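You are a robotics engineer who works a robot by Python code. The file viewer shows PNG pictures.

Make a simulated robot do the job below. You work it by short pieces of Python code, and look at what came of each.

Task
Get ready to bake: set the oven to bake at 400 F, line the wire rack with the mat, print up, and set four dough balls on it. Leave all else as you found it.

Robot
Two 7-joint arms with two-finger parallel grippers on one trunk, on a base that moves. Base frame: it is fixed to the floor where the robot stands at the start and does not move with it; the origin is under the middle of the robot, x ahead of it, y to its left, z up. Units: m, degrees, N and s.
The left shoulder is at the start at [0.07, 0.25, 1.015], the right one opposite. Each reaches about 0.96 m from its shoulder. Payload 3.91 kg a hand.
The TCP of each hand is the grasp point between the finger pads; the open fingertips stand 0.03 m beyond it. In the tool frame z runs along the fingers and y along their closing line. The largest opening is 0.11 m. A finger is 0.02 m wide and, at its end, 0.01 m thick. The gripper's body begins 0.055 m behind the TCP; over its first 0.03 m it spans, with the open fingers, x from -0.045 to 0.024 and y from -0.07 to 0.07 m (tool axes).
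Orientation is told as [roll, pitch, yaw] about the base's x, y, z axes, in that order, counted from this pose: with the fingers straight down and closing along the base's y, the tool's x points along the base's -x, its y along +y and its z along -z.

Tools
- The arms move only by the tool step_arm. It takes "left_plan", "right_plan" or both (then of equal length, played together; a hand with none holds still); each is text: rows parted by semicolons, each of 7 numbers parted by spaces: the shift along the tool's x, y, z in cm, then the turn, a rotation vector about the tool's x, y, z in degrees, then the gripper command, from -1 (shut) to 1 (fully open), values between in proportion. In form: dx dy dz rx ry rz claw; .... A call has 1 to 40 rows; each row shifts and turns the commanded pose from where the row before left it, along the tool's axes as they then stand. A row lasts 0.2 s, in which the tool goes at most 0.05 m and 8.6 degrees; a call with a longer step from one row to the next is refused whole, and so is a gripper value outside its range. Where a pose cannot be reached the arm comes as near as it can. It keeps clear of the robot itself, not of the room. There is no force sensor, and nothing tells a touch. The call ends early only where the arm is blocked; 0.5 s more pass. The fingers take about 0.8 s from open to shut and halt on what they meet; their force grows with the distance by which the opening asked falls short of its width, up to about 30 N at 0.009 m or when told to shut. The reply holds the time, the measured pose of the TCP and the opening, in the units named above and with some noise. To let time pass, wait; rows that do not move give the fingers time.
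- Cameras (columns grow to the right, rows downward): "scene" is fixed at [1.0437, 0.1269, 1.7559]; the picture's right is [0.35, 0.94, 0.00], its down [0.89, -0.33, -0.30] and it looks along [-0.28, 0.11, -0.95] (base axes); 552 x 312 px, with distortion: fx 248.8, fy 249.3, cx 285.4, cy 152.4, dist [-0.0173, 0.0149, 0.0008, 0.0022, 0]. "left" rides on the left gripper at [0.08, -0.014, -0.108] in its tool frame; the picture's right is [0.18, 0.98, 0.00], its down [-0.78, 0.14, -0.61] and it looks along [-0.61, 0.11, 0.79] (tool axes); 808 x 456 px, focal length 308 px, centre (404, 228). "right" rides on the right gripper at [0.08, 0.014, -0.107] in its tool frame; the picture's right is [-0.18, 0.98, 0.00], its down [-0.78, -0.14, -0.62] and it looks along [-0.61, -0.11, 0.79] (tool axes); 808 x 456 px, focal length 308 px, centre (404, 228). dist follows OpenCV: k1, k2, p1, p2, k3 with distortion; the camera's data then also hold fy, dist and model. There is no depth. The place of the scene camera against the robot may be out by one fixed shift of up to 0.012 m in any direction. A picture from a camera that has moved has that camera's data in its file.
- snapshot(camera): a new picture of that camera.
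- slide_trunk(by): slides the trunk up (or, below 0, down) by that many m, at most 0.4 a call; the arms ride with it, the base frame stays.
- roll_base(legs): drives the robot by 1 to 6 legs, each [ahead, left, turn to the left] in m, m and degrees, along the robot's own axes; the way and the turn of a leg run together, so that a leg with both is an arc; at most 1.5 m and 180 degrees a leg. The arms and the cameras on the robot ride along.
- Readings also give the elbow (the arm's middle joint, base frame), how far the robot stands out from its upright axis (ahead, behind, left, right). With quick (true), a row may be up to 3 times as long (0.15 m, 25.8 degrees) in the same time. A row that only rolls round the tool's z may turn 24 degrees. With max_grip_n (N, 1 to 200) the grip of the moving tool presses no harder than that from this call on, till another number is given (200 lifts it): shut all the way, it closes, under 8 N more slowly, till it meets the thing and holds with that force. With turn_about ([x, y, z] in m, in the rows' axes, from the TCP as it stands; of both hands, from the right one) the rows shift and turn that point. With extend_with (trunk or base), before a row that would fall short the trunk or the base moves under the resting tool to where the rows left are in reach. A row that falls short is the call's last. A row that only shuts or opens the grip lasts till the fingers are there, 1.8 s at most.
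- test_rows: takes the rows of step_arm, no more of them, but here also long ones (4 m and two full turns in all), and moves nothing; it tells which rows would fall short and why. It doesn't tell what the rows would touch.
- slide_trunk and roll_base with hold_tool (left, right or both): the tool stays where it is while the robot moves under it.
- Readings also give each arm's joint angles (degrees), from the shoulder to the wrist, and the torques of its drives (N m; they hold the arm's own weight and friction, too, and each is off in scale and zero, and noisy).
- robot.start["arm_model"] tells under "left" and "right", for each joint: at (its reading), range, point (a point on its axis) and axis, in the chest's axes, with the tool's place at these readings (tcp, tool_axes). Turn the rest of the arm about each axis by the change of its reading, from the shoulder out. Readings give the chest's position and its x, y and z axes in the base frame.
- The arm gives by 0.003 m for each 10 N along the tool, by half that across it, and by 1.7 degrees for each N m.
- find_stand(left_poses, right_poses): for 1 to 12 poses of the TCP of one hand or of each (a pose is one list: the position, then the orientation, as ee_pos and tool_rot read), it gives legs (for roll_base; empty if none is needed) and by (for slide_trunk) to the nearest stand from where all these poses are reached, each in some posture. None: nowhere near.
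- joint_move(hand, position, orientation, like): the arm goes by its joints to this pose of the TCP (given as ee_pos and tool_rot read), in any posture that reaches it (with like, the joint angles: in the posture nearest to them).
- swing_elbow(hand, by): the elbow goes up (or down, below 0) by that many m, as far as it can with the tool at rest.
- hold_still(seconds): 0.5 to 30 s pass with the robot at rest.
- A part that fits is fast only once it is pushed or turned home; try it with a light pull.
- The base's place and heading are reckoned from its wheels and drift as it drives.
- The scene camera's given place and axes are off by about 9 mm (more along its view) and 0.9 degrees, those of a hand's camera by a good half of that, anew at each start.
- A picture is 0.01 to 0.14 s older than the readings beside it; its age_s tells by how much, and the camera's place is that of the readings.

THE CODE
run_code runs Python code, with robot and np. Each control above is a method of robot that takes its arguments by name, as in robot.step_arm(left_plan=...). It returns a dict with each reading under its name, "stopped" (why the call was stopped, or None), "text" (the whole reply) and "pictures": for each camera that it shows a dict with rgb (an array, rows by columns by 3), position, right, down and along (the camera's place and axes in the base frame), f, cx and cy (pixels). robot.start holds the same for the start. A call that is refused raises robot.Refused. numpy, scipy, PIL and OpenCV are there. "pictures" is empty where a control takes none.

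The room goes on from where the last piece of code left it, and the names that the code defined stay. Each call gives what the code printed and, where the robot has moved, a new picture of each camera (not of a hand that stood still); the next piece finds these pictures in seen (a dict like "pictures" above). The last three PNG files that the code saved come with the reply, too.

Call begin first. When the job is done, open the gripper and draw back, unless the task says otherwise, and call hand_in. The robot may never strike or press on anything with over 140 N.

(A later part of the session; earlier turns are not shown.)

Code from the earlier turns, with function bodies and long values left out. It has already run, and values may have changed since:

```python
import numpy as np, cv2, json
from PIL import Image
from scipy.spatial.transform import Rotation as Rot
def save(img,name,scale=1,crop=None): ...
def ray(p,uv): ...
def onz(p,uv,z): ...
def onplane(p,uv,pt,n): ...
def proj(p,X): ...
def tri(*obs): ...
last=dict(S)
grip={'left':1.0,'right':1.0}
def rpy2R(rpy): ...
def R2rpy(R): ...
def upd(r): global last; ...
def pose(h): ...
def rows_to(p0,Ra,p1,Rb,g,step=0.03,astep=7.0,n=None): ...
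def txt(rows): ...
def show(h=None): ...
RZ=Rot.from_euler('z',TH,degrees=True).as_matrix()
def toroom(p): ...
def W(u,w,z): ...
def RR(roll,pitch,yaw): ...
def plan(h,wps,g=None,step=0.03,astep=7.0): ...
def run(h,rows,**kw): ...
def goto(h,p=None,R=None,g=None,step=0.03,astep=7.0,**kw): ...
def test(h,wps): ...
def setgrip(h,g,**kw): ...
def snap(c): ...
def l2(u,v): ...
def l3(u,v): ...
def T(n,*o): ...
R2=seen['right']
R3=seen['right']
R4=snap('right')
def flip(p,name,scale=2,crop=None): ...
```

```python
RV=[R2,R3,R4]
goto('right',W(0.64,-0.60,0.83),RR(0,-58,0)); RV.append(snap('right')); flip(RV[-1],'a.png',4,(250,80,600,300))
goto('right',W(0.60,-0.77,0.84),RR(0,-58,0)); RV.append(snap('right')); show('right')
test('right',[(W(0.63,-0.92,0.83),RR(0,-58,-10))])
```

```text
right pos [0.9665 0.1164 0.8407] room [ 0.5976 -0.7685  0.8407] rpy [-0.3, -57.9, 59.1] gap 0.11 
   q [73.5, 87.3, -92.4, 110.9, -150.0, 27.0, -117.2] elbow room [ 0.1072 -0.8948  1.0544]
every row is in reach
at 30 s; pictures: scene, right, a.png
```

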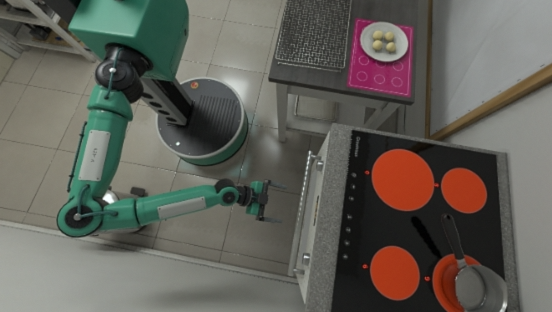

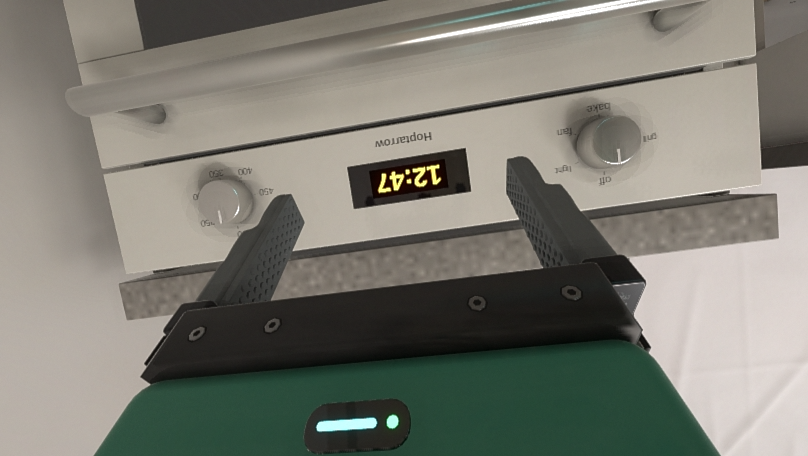

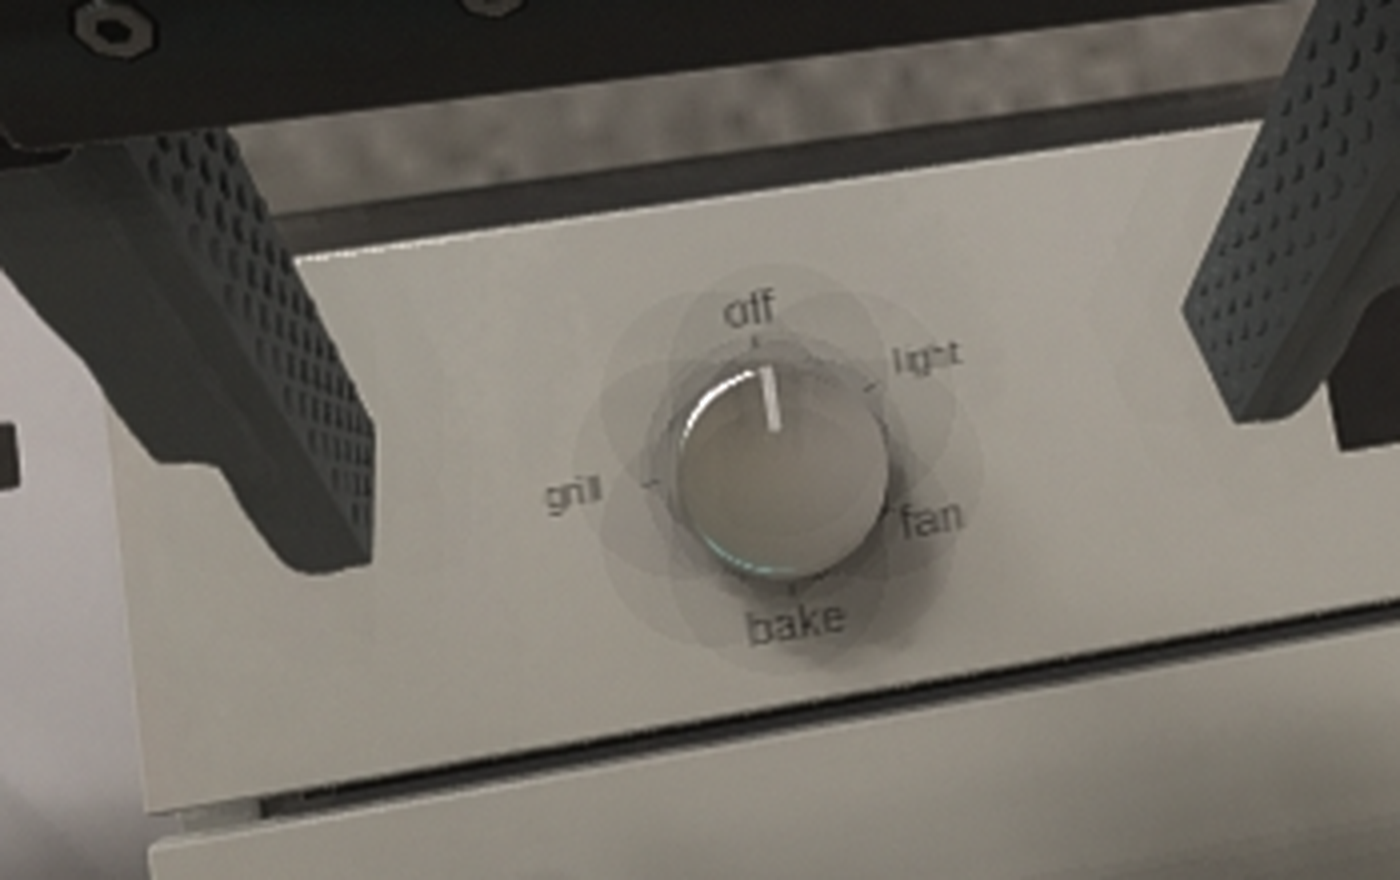

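```python
goto('right',W(0.63,-0.93,0.83),RR(0,-58,-4)); RV.append(snap('right')); show('right'); flip(RV[-1],'a.png',4,(250,60,600,280))
```

```text
right pos [1.1221 0.0605 0.8292] room [ 0.6298 -0.9307  0.8292] rpy [0.4, -58.0, 54.6] gap 0.11 
   q [74.3, 85.6, -93.4, 85.1, -101.9, 13.1, -165.9] elbow room [ 0.1165 -0.8966  1.053 ]
at 32 s; pictures: scene, right, a.png
```

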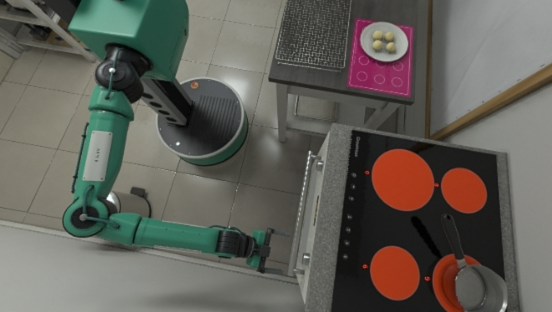

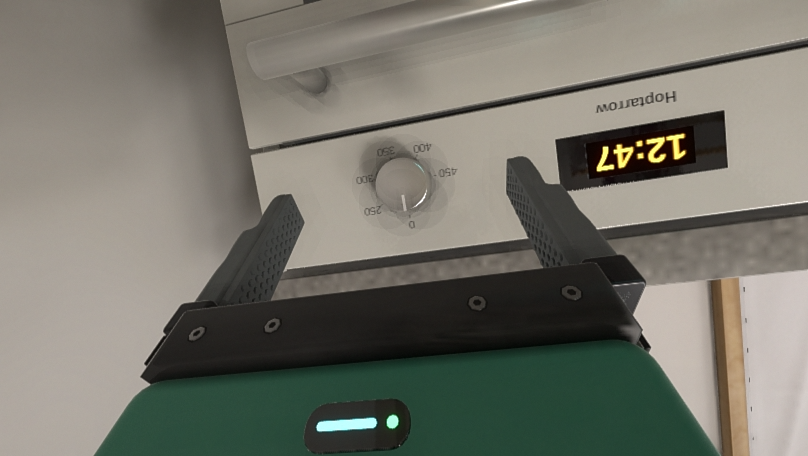

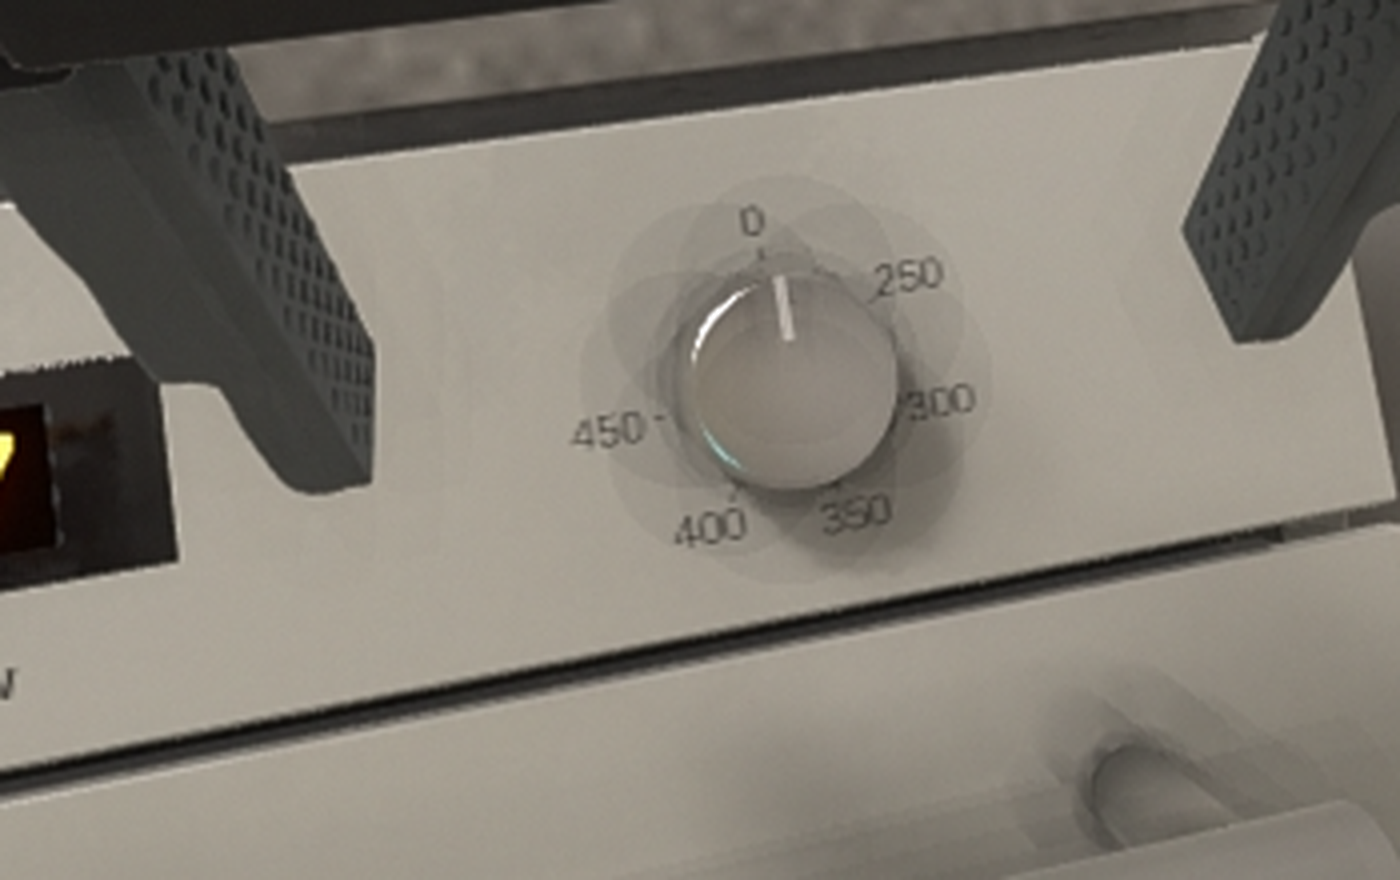

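```python
def rollz(R,a): return R@Rot.from_euler('z',a,degrees=True).as_matrix()
RH=RR(0,-90,-2)
goto('right',W(0.58,-0.75,0.84),RR(0,-70,-2))
goto('right',W(0.62,-0.60,0.805),RH); show('right'); RV.append(snap('right'))
print(robot.test_rows(right_plan='; '.join(['0 0 0 0 0 20 1']*14))['text'])
```

```text
pos err [ 0.0323 -0.0305  0.0107]
right pos [0.8659 0.1919 0.8157] room [ 0.6105 -0.6434  0.8157] rpy [4.6, -84.5, 53.2] gap 0.11 
   q [-2.3, 22.1, 7.7, 115.8, -164.6, 30.0, -171.2] elbow room [ 0.0743 -0.651   0.6957]
every row is in reach
at 38 s; pictures: scene, right
```

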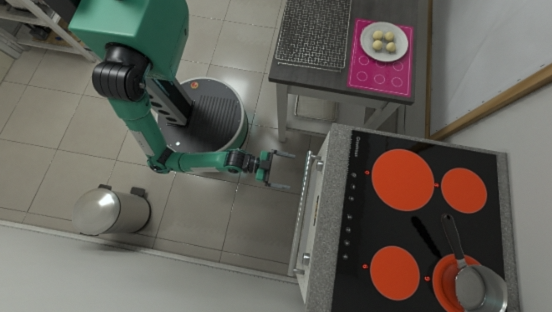

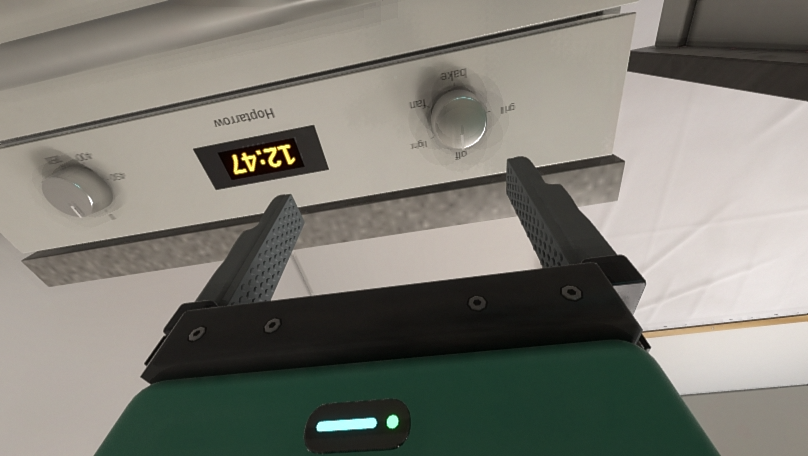

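```python
def ok(h,rows):
    t=robot.test_rows(**{h+'_plan':txt(rows[:40])})['text']
    if 'every row is in reach' not in t: print('TEST:',t); return False
    return True
def go(h,p=None,R=None,g=None,step=0.03,astep=7.0,**kw):
    rows=plan(h,[(p,R)],g,step,astep)
    if not ok(h,rows): raise Exception('not in reach')
    return goto(h,p,R,g,step,astep,**kw)
def roll(h,a,st=15,g=None,**kw):
    n=int(np.ceil(abs(a)/st)); g=grip[h] if g is None else g
    rows=[[0,0,0,0,0,a/n,g]]*n
    if not ok(h,rows): raise Exception('not in reach')
    return run(h,rows,**kw)
roll('right',60,g=0.3)
go('right',W(0.63,-0.60,0.805),rollz(RH,60)); show('right'); RV.append(snap('right'))
for a in (120,180,240):
    roll('right',60); show('right'); RV.append(snap('right'))
im=np.vstack([np.hstack([RV[-4]['rgb'],RV[-3]['rgb']]),np.hstack([RV[-2]['rgb'],RV[-1]['rgb']])]); save(im,'a.png')
```

```text
right pos [0.8363 0.2303 0.8054] room [ 0.6281 -0.5982  0.8054] rpy [89.9, -30.2, -33.1] gap 0.0721 
   q [2.8, -1.6, 16.0, 112.6, -150.1, 28.6, -149.3] elbow room [ 0.108  -0.4906  0.6702]
right pos [0.8383 0.2298 0.8055] room [ 0.6287 -0.6002  0.8055] rpy [90.0, 30.1, -32.8] gap 0.0721 
   q [6.3, -10.8, 24.1, 112.4, -141.2, 35.0, -106.5] elbow room [ 0.1311 -0.432   0.6776]
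right pos [0.8382 0.2298 0.8055] room [ 0.6287 -0.6001  0.8055] rpy [29.7, 89.8, -93.1] gap 0.0721 
   q [6.2, -10.4, 23.7, 112.5, -141.7, 34.7, -45.8] elbow room [ 0.1292 -0.4375  0.6771]
right pos [0.8367 0.2301 0.8052] room [ 0.6282 -0.5987  0.8052] rpy [-90.1, 30.1, 147.1] gap 0.0721 
   q [6.2, -10.9, 24.0, 112.5, -141.1, 34.8, 13.1] elbow room [ 0.1272 -0.4319  0.6788]
at 43 s; pictures: scene, right, a.png
```

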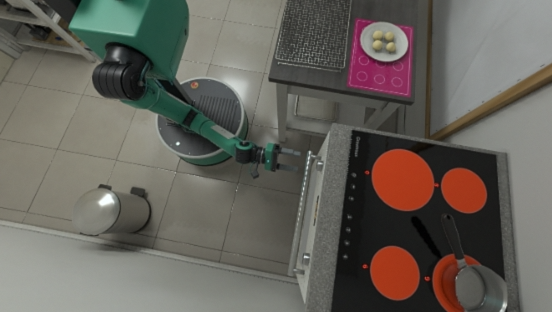

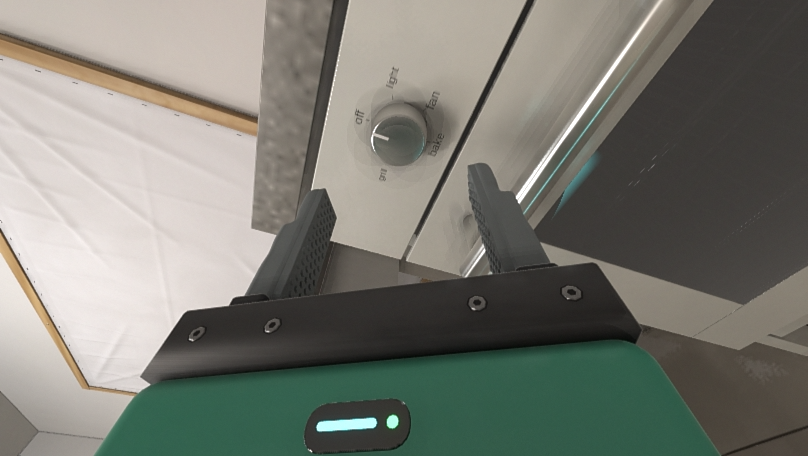

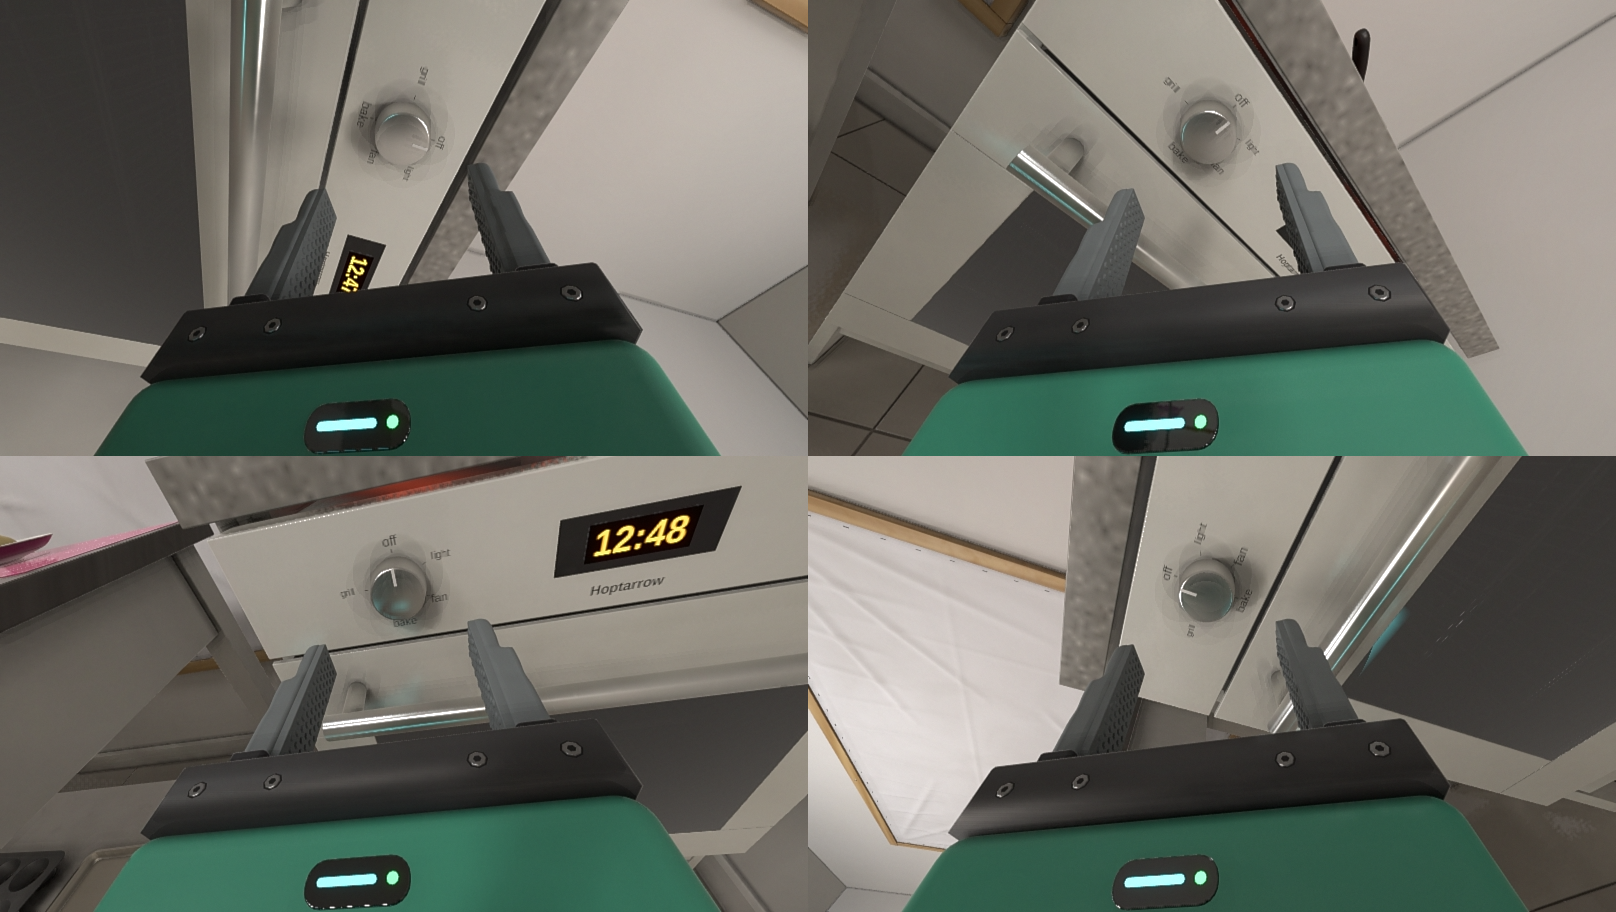

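```python
def projN(p,X):
    X=np.asarray(X,float)-p['position']
    c=np.stack([X@p['right'],X@p['down'],X@p['along']],-1)
    z=np.where(c[...,2]>1e-3,c[...,2],np.nan)
    x=c[...,0]/z;y=c[...,1]/z
    if 'dist' in p:
        k1,k2,p1,p2,k3=p['dist'];r2=x*x+y*y;f=1+k1*r2+k2*r2*r2
        x,y=x*f+2*p1*x*y+p2*(r2+2*x*x),y*f+p1*(r2+2*y*y)+2*p2*x*y
    return np.stack([p['cx']+p['f']*x,p['cy']+p.get('fy',p['f'])*y],-1)
def rect(p,O,ex,ey,nx,ny,res):
    i,j=np.meshgrid(np.arange(nx),np.arange(ny))
    X=O+i[...,None]*res*ex+j[...,None]*res*ey
    uv=np.nan_to_num(projN(p,X),nan=-10).astype(np.float32)
    return cv2.remap(p['rgb'],uv[...,0],uv[...,1],cv2.INTER_CUBIC)
nP=RZ@np.array([np.cos(np.radians(-1.9)),np.sin(np.radians(-1.9)),0]); exP=np.cross(nP,[0,0,1]); eyP=np.array([0,0,-1.])
OP=W(0.764,-0.6,0.805)-0.15*exP-0.06*eyP
RE=[rect(p,OP,exP,eyP,1300,240,0.0005) for p in RV]
print(len(RV))
save(np.vstack(RE[1:6]),'a.png'); save(np.vstack(RE[6:]),'b.png')
```

```text
11
at 43 s; pictures: a.png, b.png
```

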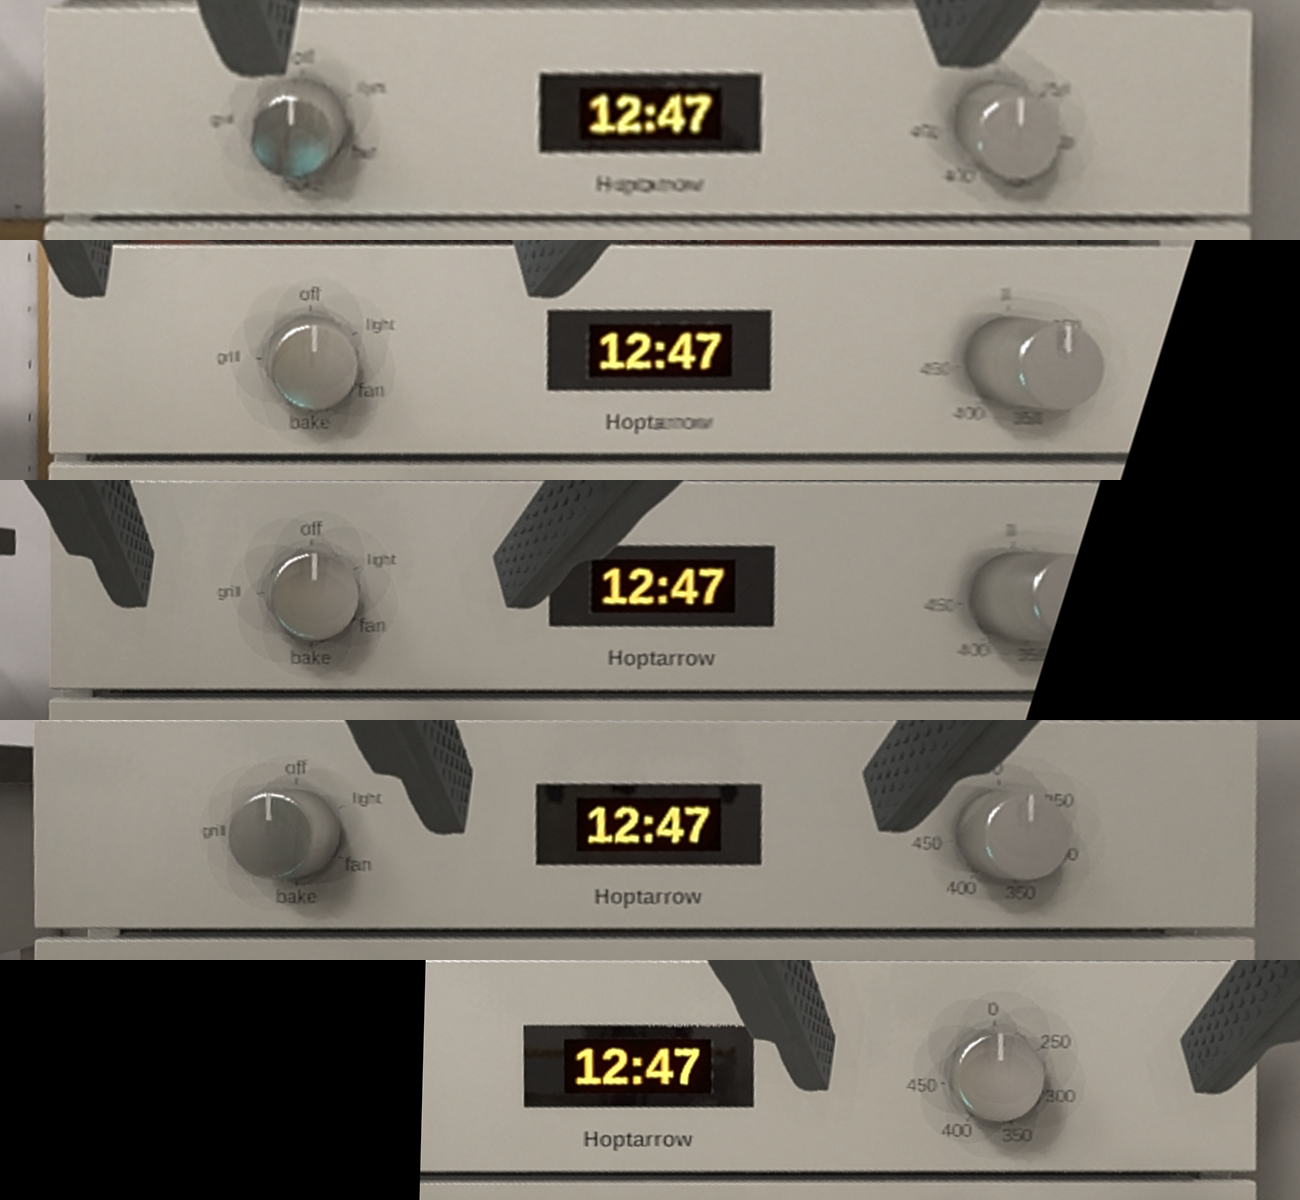

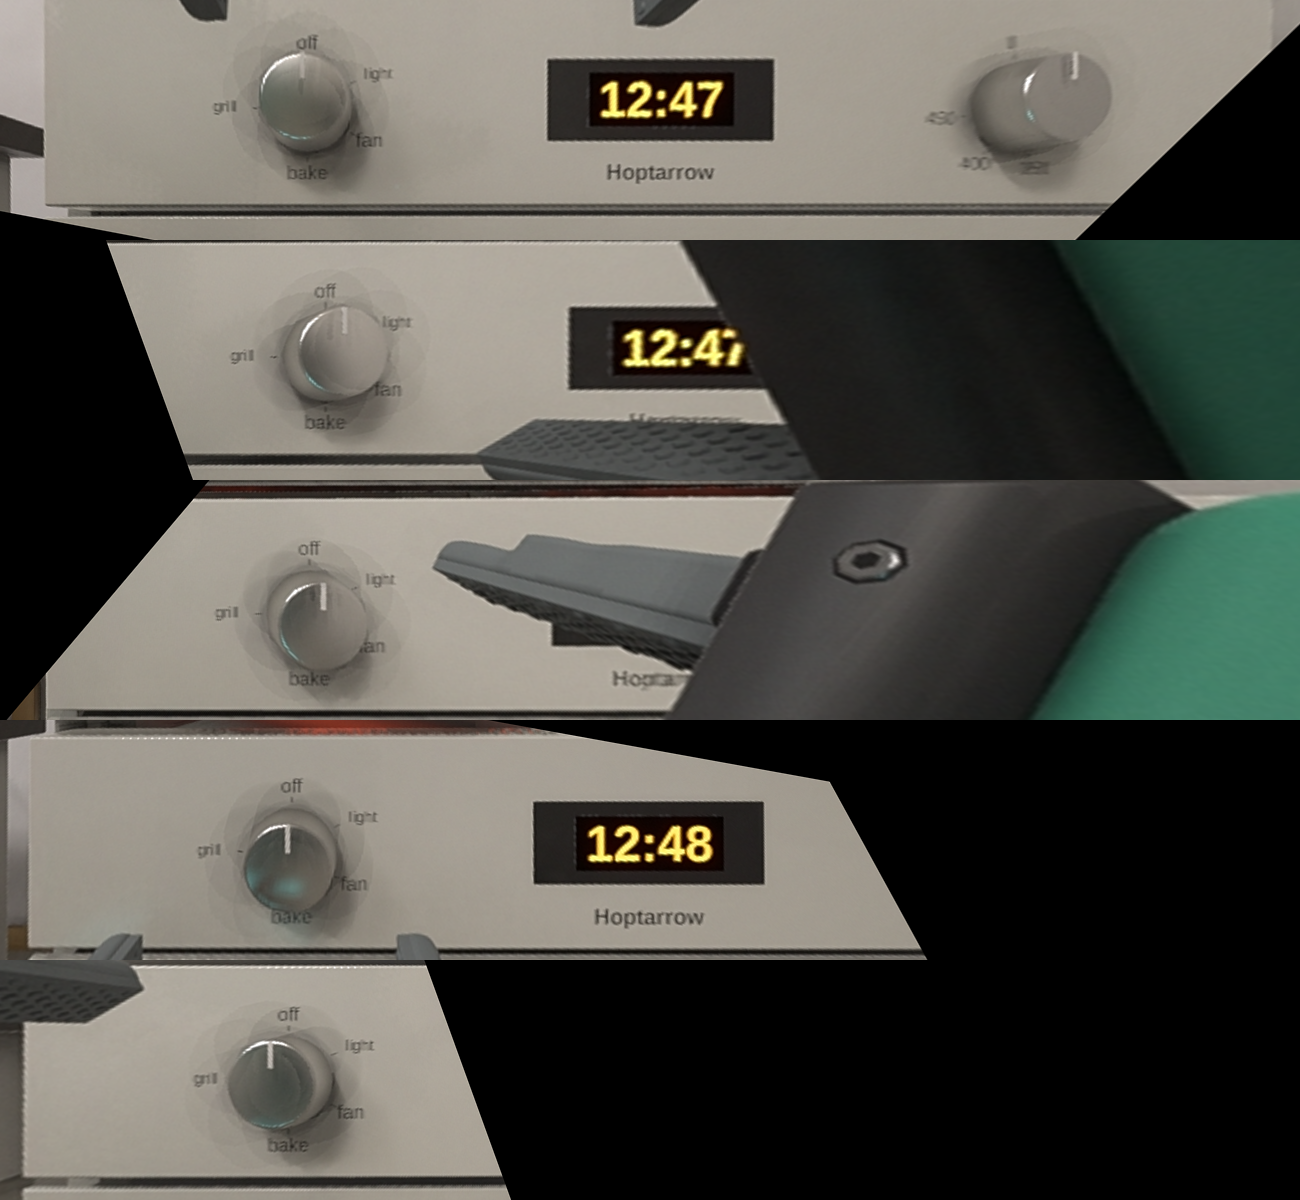

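```python
from scipy.optimize import least_squares
G=[cv2.cvtColor(x,cv2.COLOR_RGB2GRAY).astype(np.float32) for x in RE]
feats={'off':(3,311,48,16,12),'light':(3,382,79,18,12),'grill':(3,229,112,18,12),'bake':(3,311,178,24,10),'hop':(4,648,177,58,14),
'dTL':(4,537,65,14,14),'dBL':(4,537,144,14,14),'dTR':(4,761,65,14,14),'dBR':(4,761,144,14,14),'450':(5,922,125,20,12),'400':(5,956,170,20,12),'0':(5,993,49,12,12)}
obs=[]
for n,(k,x,y,a,b) in feats.items():
    t=G[k][y-b:y+b+1,x-a:x+a+1]; s=''
    for j in range(1,len(RV)):
        x0,y0=max(0,x-a-40),max(0,y-b-32)
        m=cv2.matchTemplate(G[j][y0:y+b+33,x0:x+a+41],t,cv2.TM_CCOEFF_NORMED)
        _,mx,_,(px,py)=cv2.minMaxLoc(m)
        if mx>(0.95 if n[0]=='d' else 0.72):
            X=OP+(x0+px+a)*0.0005*exP+(y0+py+b)*0.0005*eyP
            obs.append((n,j,projN(RV[j],X))); s+=' %d:(%d,%d)'%(j,x0+px+a,y0+py+b)
    print(n,s)
man={'pL':{1:(291,125),2:(314,112),3:(314,100),4:(268,101),7:(345,93),8:(323,131),9:(288,134),10:(270,108)},'pR':{1:(1021,125),4:(1031,102),5:(1000,101),6:(1075,80),2:(1068,112)}}
for n,d in man.items():
    for j,(x,y) in d.items(): obs.append((n,j,projN(RV[j],OP+x*0.0005*exP+y*0.0005*eyP)))
def corr(p,c):
    q=dict(p);M=np.stack([p['right'],p['down'],p['along']],1)
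    q['position']=p['position']+M@c[:3]
    M2=M@Rot.from_rotvec(c[3:6]).as_matrix()
    q['right'],q['down'],q['along']=M2.T
    return q
def BA(views,obs,c0=None,sig=0.7):
    names=sorted({o[0] for o in obs if sum(1 for q in obs if q[0]==o[0])>1}); obs=[o for o in obs if o[0] in names]
    X0=np.array([tri(*[(views[j],uv) for m,j,uv in obs if m==n])[0] for n in names])
    idx={n:i for i,n in enumerate(names)}
    def f(x):
        c=x[:6];X=x[6:].reshape(-1,3);V=[corr(v,c) for v in views]
        return np.concatenate([np.concatenate([(projN(V[j],X[idx[n]])-uv)/sig for n,j,uv in obs]),c[:3]/0.004,c[3:]/np.radians(0.5)])
    s=least_squares(f,np.r_[np.zeros(6) if c0 is None else c0,X0.ravel()],loss='soft_l1',x_scale=0.001)
    res=s.fun[:-6]*sig
    print('mount mm',s.x[:3]*1000,'deg',np.degrees(s.x[3:6]),'rms px',np.sqrt((res**2).mean()),'med',np.median(abs(res)))
    cov=np.linalg.inv(s.jac.T@s.jac);print('sd',np.sqrt(np.diag(cov))[:3]*1000,np.degrees(np.sqrt(np.diag(cov))[3:6]))
    return s.x[:6],{n:s.x[6:].reshape(-1,3)[i] for n,i in idx.items()}
cR,XP=BA(RV,obs)
for n,X in XP.items(): print(n,toroom(X))
```

```text
off  2:(310,53) 3:(311,48) 4:(296,47) 6:(307,42) 7:(325,50) 8:(309,68) 9:(291,65) 10:(288,54)
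light  1:(372,87) 2:(381,84) 3:(382,79) 4:(367,78) 6:(379,73) 7:(397,82) 8:(381,99) 9:(363,96) 10:(360,85)
grill  1:(222,120) 2:(228,117) 3:(229,112) 4:(214,111) 6:(225,107) 7:(242,116) 8:(227,133) 9:(209,130) 10:(205,119)
bake  1:(302,185) 2:(310,183) 3:(311,178) 4:(297,177) 6:(307,173) 7:(325,183) 8:(310,199) 9:(292,197) 10:(288,185)
hop  1:(649,185) 2:(659,183) 3:(661,179) 4:(648,177) 5:(638,180) 6:(660,173) 9:(649,198)
dTL  1:(540,75) 2:(548,72) 4:(537,65) 5:(524,66) 6:(548,60) 7:(570,68) 9:(534,83)
dBL  1:(540,152) 2:(548,150) 3:(550,145) 4:(537,144) 5:(525,146) 6:(548,140) 7:(570,149) 8:(553,165) 9:(534,163)
dTR  1:(761,75) 2:(771,71) 3:(774,67) 4:(761,65) 6:(773,60) 9:(763,83)
dBR  1:(761,151) 2:(770,150) 3:(774,146) 4:(761,144) 5:(753,146) 6:(773,140) 9:(764,164)
450  1:(926,132) 2:(936,129) 3:(940,125) 4:(927,123) 5:(922,125) 6:(941,118)
400  1:(958,175) 2:(968,173) 3:(973,169) 4:(960,167) 5:(956,170) 6:(974,163)
0  3:(1011,50) 5:(993,49) 6:(1012,42)
mount mm [ 4.2475 -3.4333 -1.5733] deg [-0.1057 -0.2216 -0.0877] rms px 1.0334926237952429 med 0.36371142097758025
sd [0.3348 0.502  0.396 ] [0.0888 0.0578 0.0451]
0 [ 0.743  -0.941   0.8374]
400 [ 0.7442 -0.9229  0.7791]
450 [ 0.7444 -0.9065  0.8007]
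bake [ 0.7525 -0.601   0.7748]
dBL [ 0.7499 -0.7164  0.7906]
dBR [ 0.747  -0.8253  0.7904]
dTL [ 0.7496 -0.7161  0.8287]
dTR [ 0.7461 -0.8244  0.8288]
grill [ 0.7534 -0.5617  0.8065]
hop [ 0.7484 -0.7703  0.7743]
light [ 0.7516 -0.635   0.8225]
off [ 0.7525 -0.6008  0.8374]
pL [ 0.7295 -0.6003  0.8131]
pR [ 0.7206 -0.9403  0.8124]
at 43 s; pictures: none, as the robot has not moved
```

```python
CAL={'right':cR,'left':np.zeros(6)}
def cs(h): return corr(snap(h),CAL[h])
RH=RR(0,-90,-1.5); nP=RH[:,2]; exP=np.cross(nP,[0,0,1])
KL=W(0.7525,-0.601,0.806); KR=W(0.7435,-0.941,0.806)
def fingers(h,p,name,scale=3,crop=(250,100,560,310),extra=[]):
    pos,R=pose(h);g=last[h+'_finger_gap']/2
    im=cv2.resize(p['rgb'][crop[1]:crop[3],crop[0]:crop[2]],None,fx=scale,fy=scale,interpolation=cv2.INTER_CUBIC)
    def px(X): return tuple(int(round(v)) for v in (projN(p,X)-crop[:2]+0.5)*scale)
    for s in (-1,1):
        for x in (-0.01,0.01):
            for z in (0.03,0.0): cv2.circle(im,px(pos+R@np.array([x,s*g,z])),3,(255,0,0),-1)
    for X in extra: cv2.drawMarker(im,px(X),(0,255,0),cv2.MARKER_CROSS,12)
    Image.fromarray(im).save(name)
roll('right',-150,st=20)
go('right',KL-0.07*nP,rollz(RH,90),step=0.02); show('right')
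p=cs('right'); fingers('right',p,'a.png',4,extra=[KL-0.023*nP])
```

```text
right pos [0.8659 0.2769 0.8062] room [ 0.6833 -0.5996  0.8062] rpy [90.0, 0.2, -32.6] gap 0.0721 
   q [9.6, 1.2, 13.6, 104.3, -152.4, 26.7, -115.9] elbow room [ 0.1536 -0.512   0.6786]
at 46 s; pictures: scene, right, a.png
```

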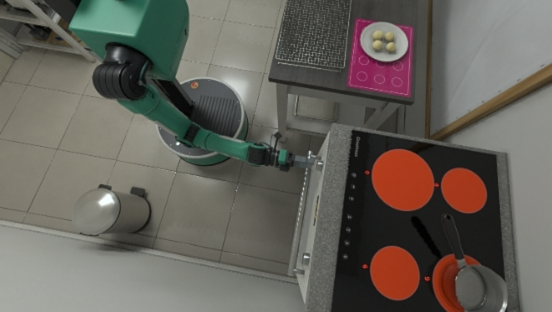

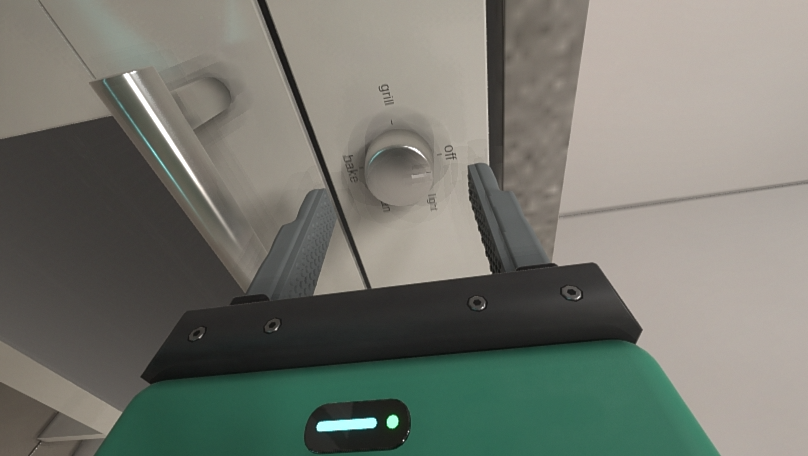

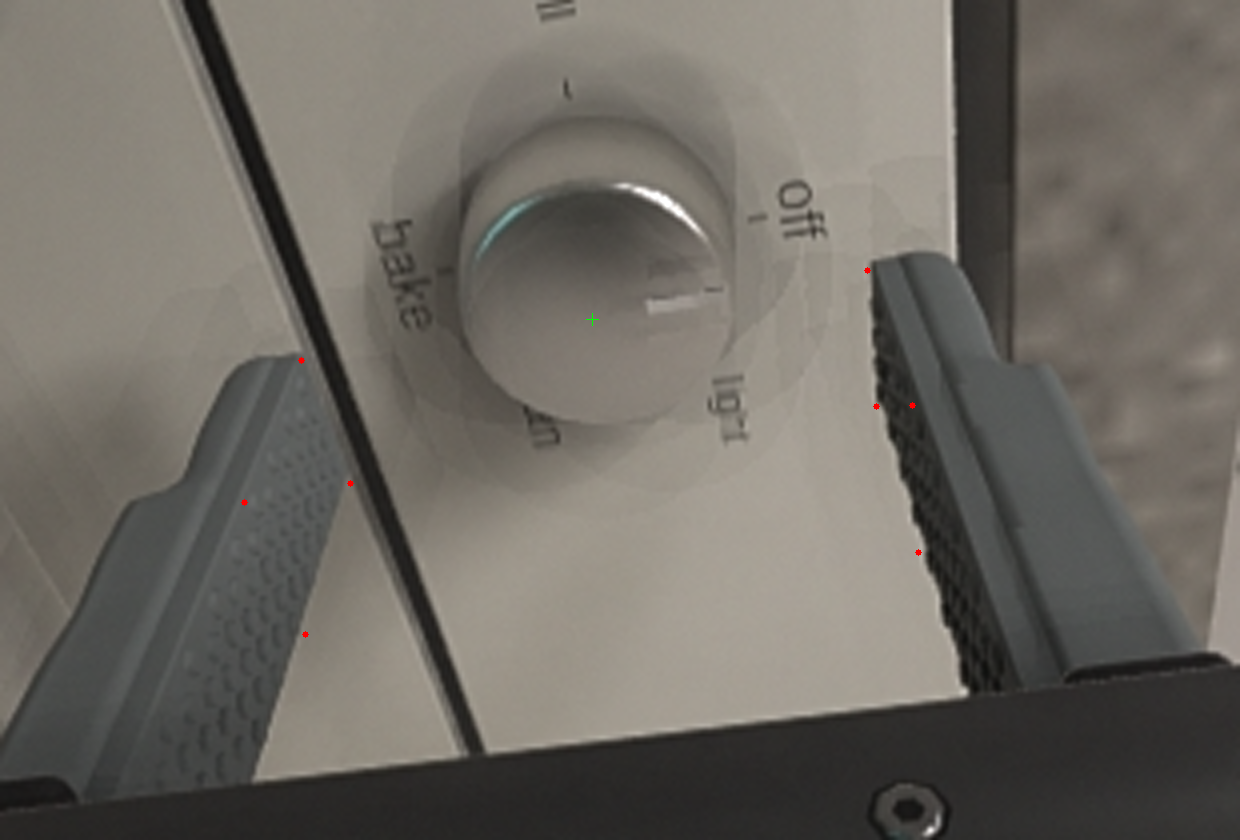

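```python
go('right',KL-0.036*nP,rollz(RH,90),step=0.012); show('right')
setgrip('right',-1,max_grip_n=20); show('right'); print(last['right_joint torques'])
p=cs('right'); fingers('right',p,'a.png',4,extra=[KL-0.023*nP])
roll('right',60,st=10); show('right'); print(last['right_joint torques'])
p=cs('right'); fingers('right',p,'b.png',4,extra=[KL-0.023*nP])
```

```text
right pos [0.883  0.306  0.8073] room [ 0.7171 -0.5993  0.8073] rpy [89.8, 0.2, -32.1] gap 0.0721 
   q [13.8, 2.3, 12.5, 98.5, -152.0, 25.2, -116.2] elbow room [ 0.1841 -0.5167  0.685 ]
right gap 0.0414
right pos [0.882  0.3044 0.8078] room [ 0.7152 -0.5992  0.8078] rpy [90.0, 0.0, -32.1] gap 0.0414 
   q [13.8, 2.4, 12.4, 98.6, -152.0, 25.2, -116.2] elbow room [ 0.1851 -0.5201  0.6848]
[15.51, 1.56, -0.81, 11.39, 0.26, -0.84, -0.1]
right pos [0.8828 0.3041 0.8075] room [ 0.7153 -0.6001  0.8075] rpy [90.8, 60.2, -31.4] gap 0.0413 
   q [18.1, -10.1, 25.2, 98.5, -141.3, 32.7, -81.1] elbow room [ 0.2091 -0.4379  0.6942]
[13.63, -3.49, -4.85, 7.62, 0.12, 0.9, 0.0]
at 50 s; pictures: scene, right, a.png, b.png
```

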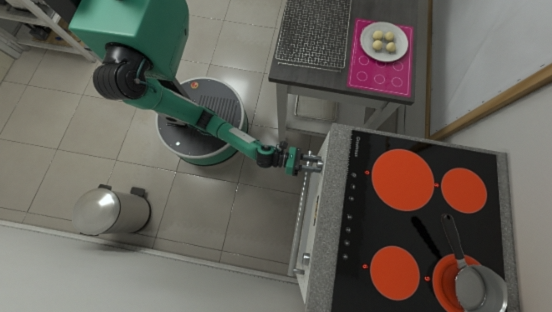

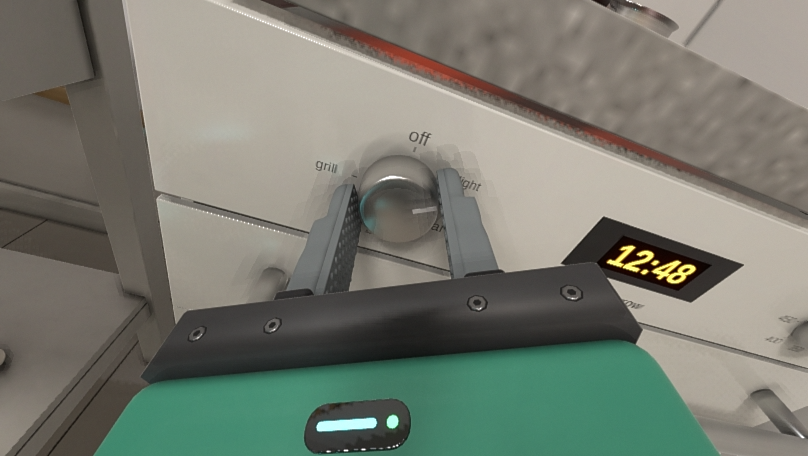

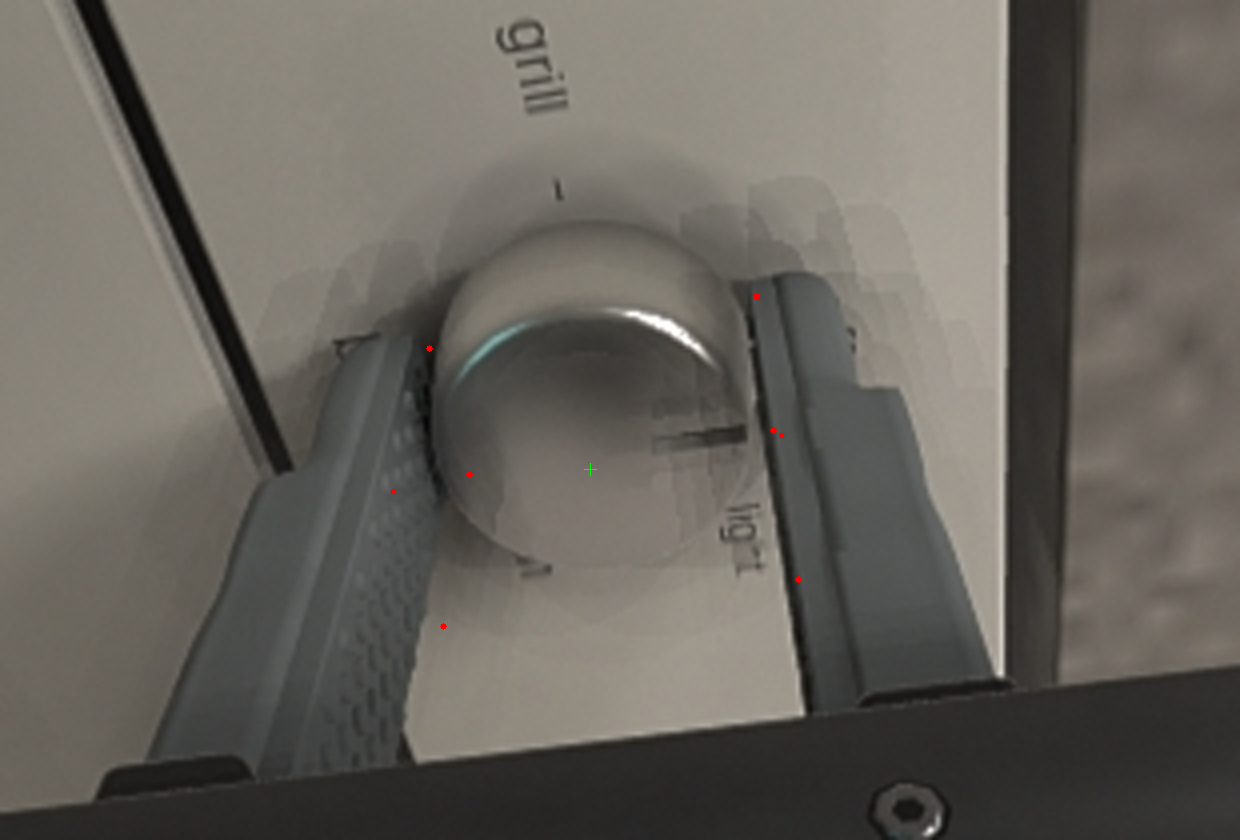

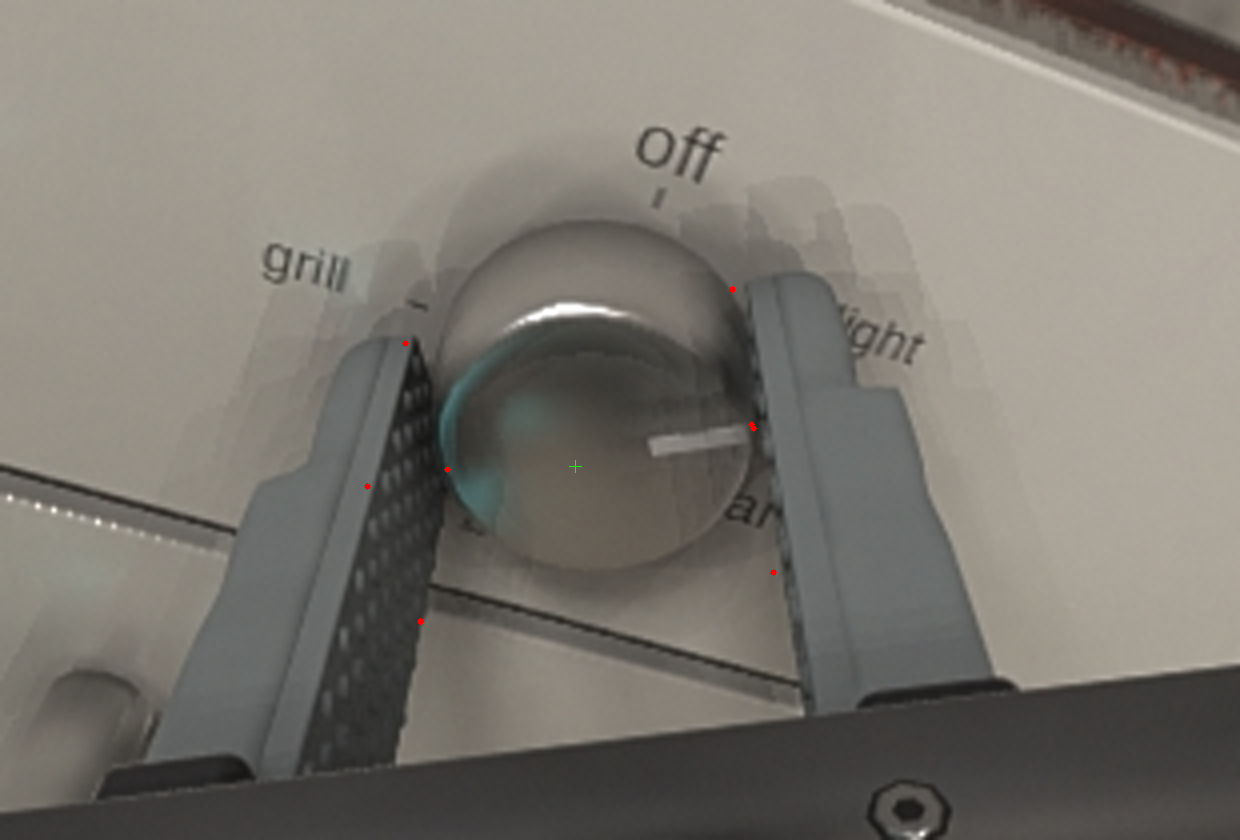

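```python
roll('right',120,st=10); show('right'); print(last['right_joint torques'])
setgrip('right',0.3)
run('right',[[0,0,-2,0,0,0,0.3]]*4); show('right')
def knobview(p,K,name,d=0.023):
    a=rect(p,K-0.05*exP-0.05*eyP,exP,eyP,500,500,0.0002)
    b=rect(p,K-d*nP-0.05*exP-0.05*eyP,exP,eyP,500,500,0.0002)
    save(np.hstack([a,b]),name)
p=cs('right'); knobview(p,KL,'a.png')
```

```text
right pos [0.8848 0.3027 0.8061] room [ 0.7152 -0.6025  0.8061] rpy [-90.5, -0.2, 147.2] gap 0.0413 
   q [17.9, -10.1, 25.1, 98.6, -142.0, 32.2, 39.5] elbow room [ 0.2089 -0.4345  0.6975]
[14.85, -4.07, -7.46, 8.29, 0.69, 0.78, -0.15]
right gap 0.0712
right pos [0.8392 0.2391 0.8054] room [ 0.6372 -0.5962  0.8054] rpy [-89.7, -0.1, 147.7] gap 0.0712 
   q [6.9, -9.8, 23.0, 111.4, -142.1, 34.5, 44.9] elbow room [ 0.1345 -0.4384  0.675 ]
at 55 s; pictures: scene, right, a.png
```

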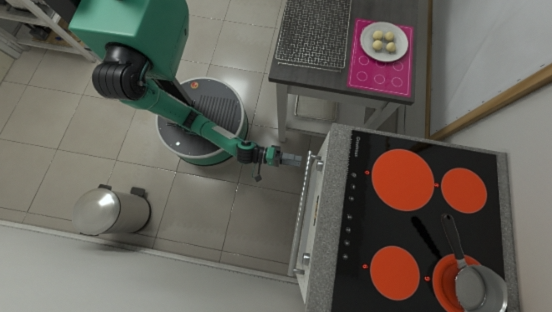

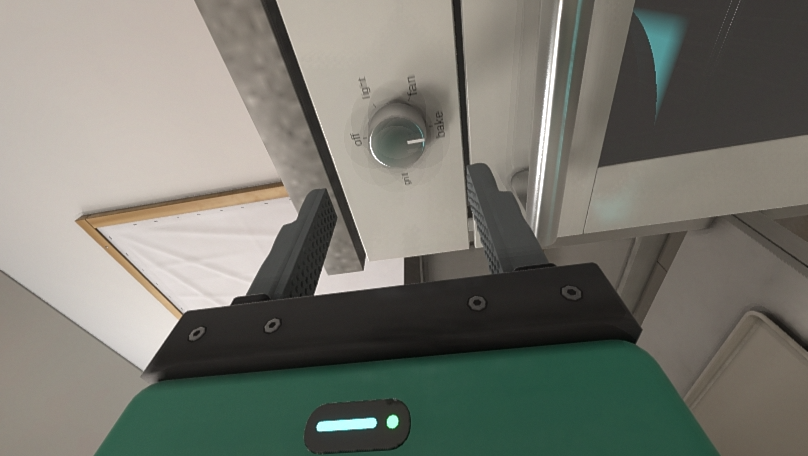

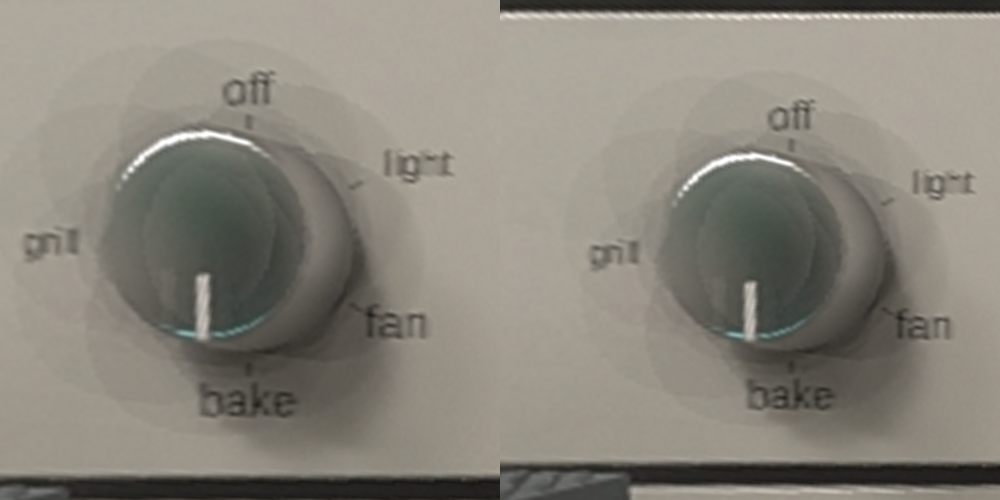

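```python
roll('right',-170,st=20)
go('right',KR-0.11*nP,rollz(RH,100)); show('right')
p=cs('right'); knobview(p,KR,'a.png'); knobview(corr(RV[5],cR),KR,'b.png')
print(robot.test_rows(right_plan='0 0 7.4 0 0 0 0.3; '+'; '.join(['0 0 0 0 0 20 0.3']*12))['text'])
```

```text
pos err [ 0.001  -0.0005 -0.0043]
right pos [1.1314 0.0594 0.8017] room [ 0.6336 -0.9392  0.8017] rpy [89.6, 10.1, -32.5] gap 0.0712 
   q [5.8, 39.7, 22.8, 76.2, -74.2, 26.5, -150.5] elbow room [ 0.1163 -0.7586  0.7691]
every row is in reach
at 61 s; pictures: scene, right, a.png, b.png
```

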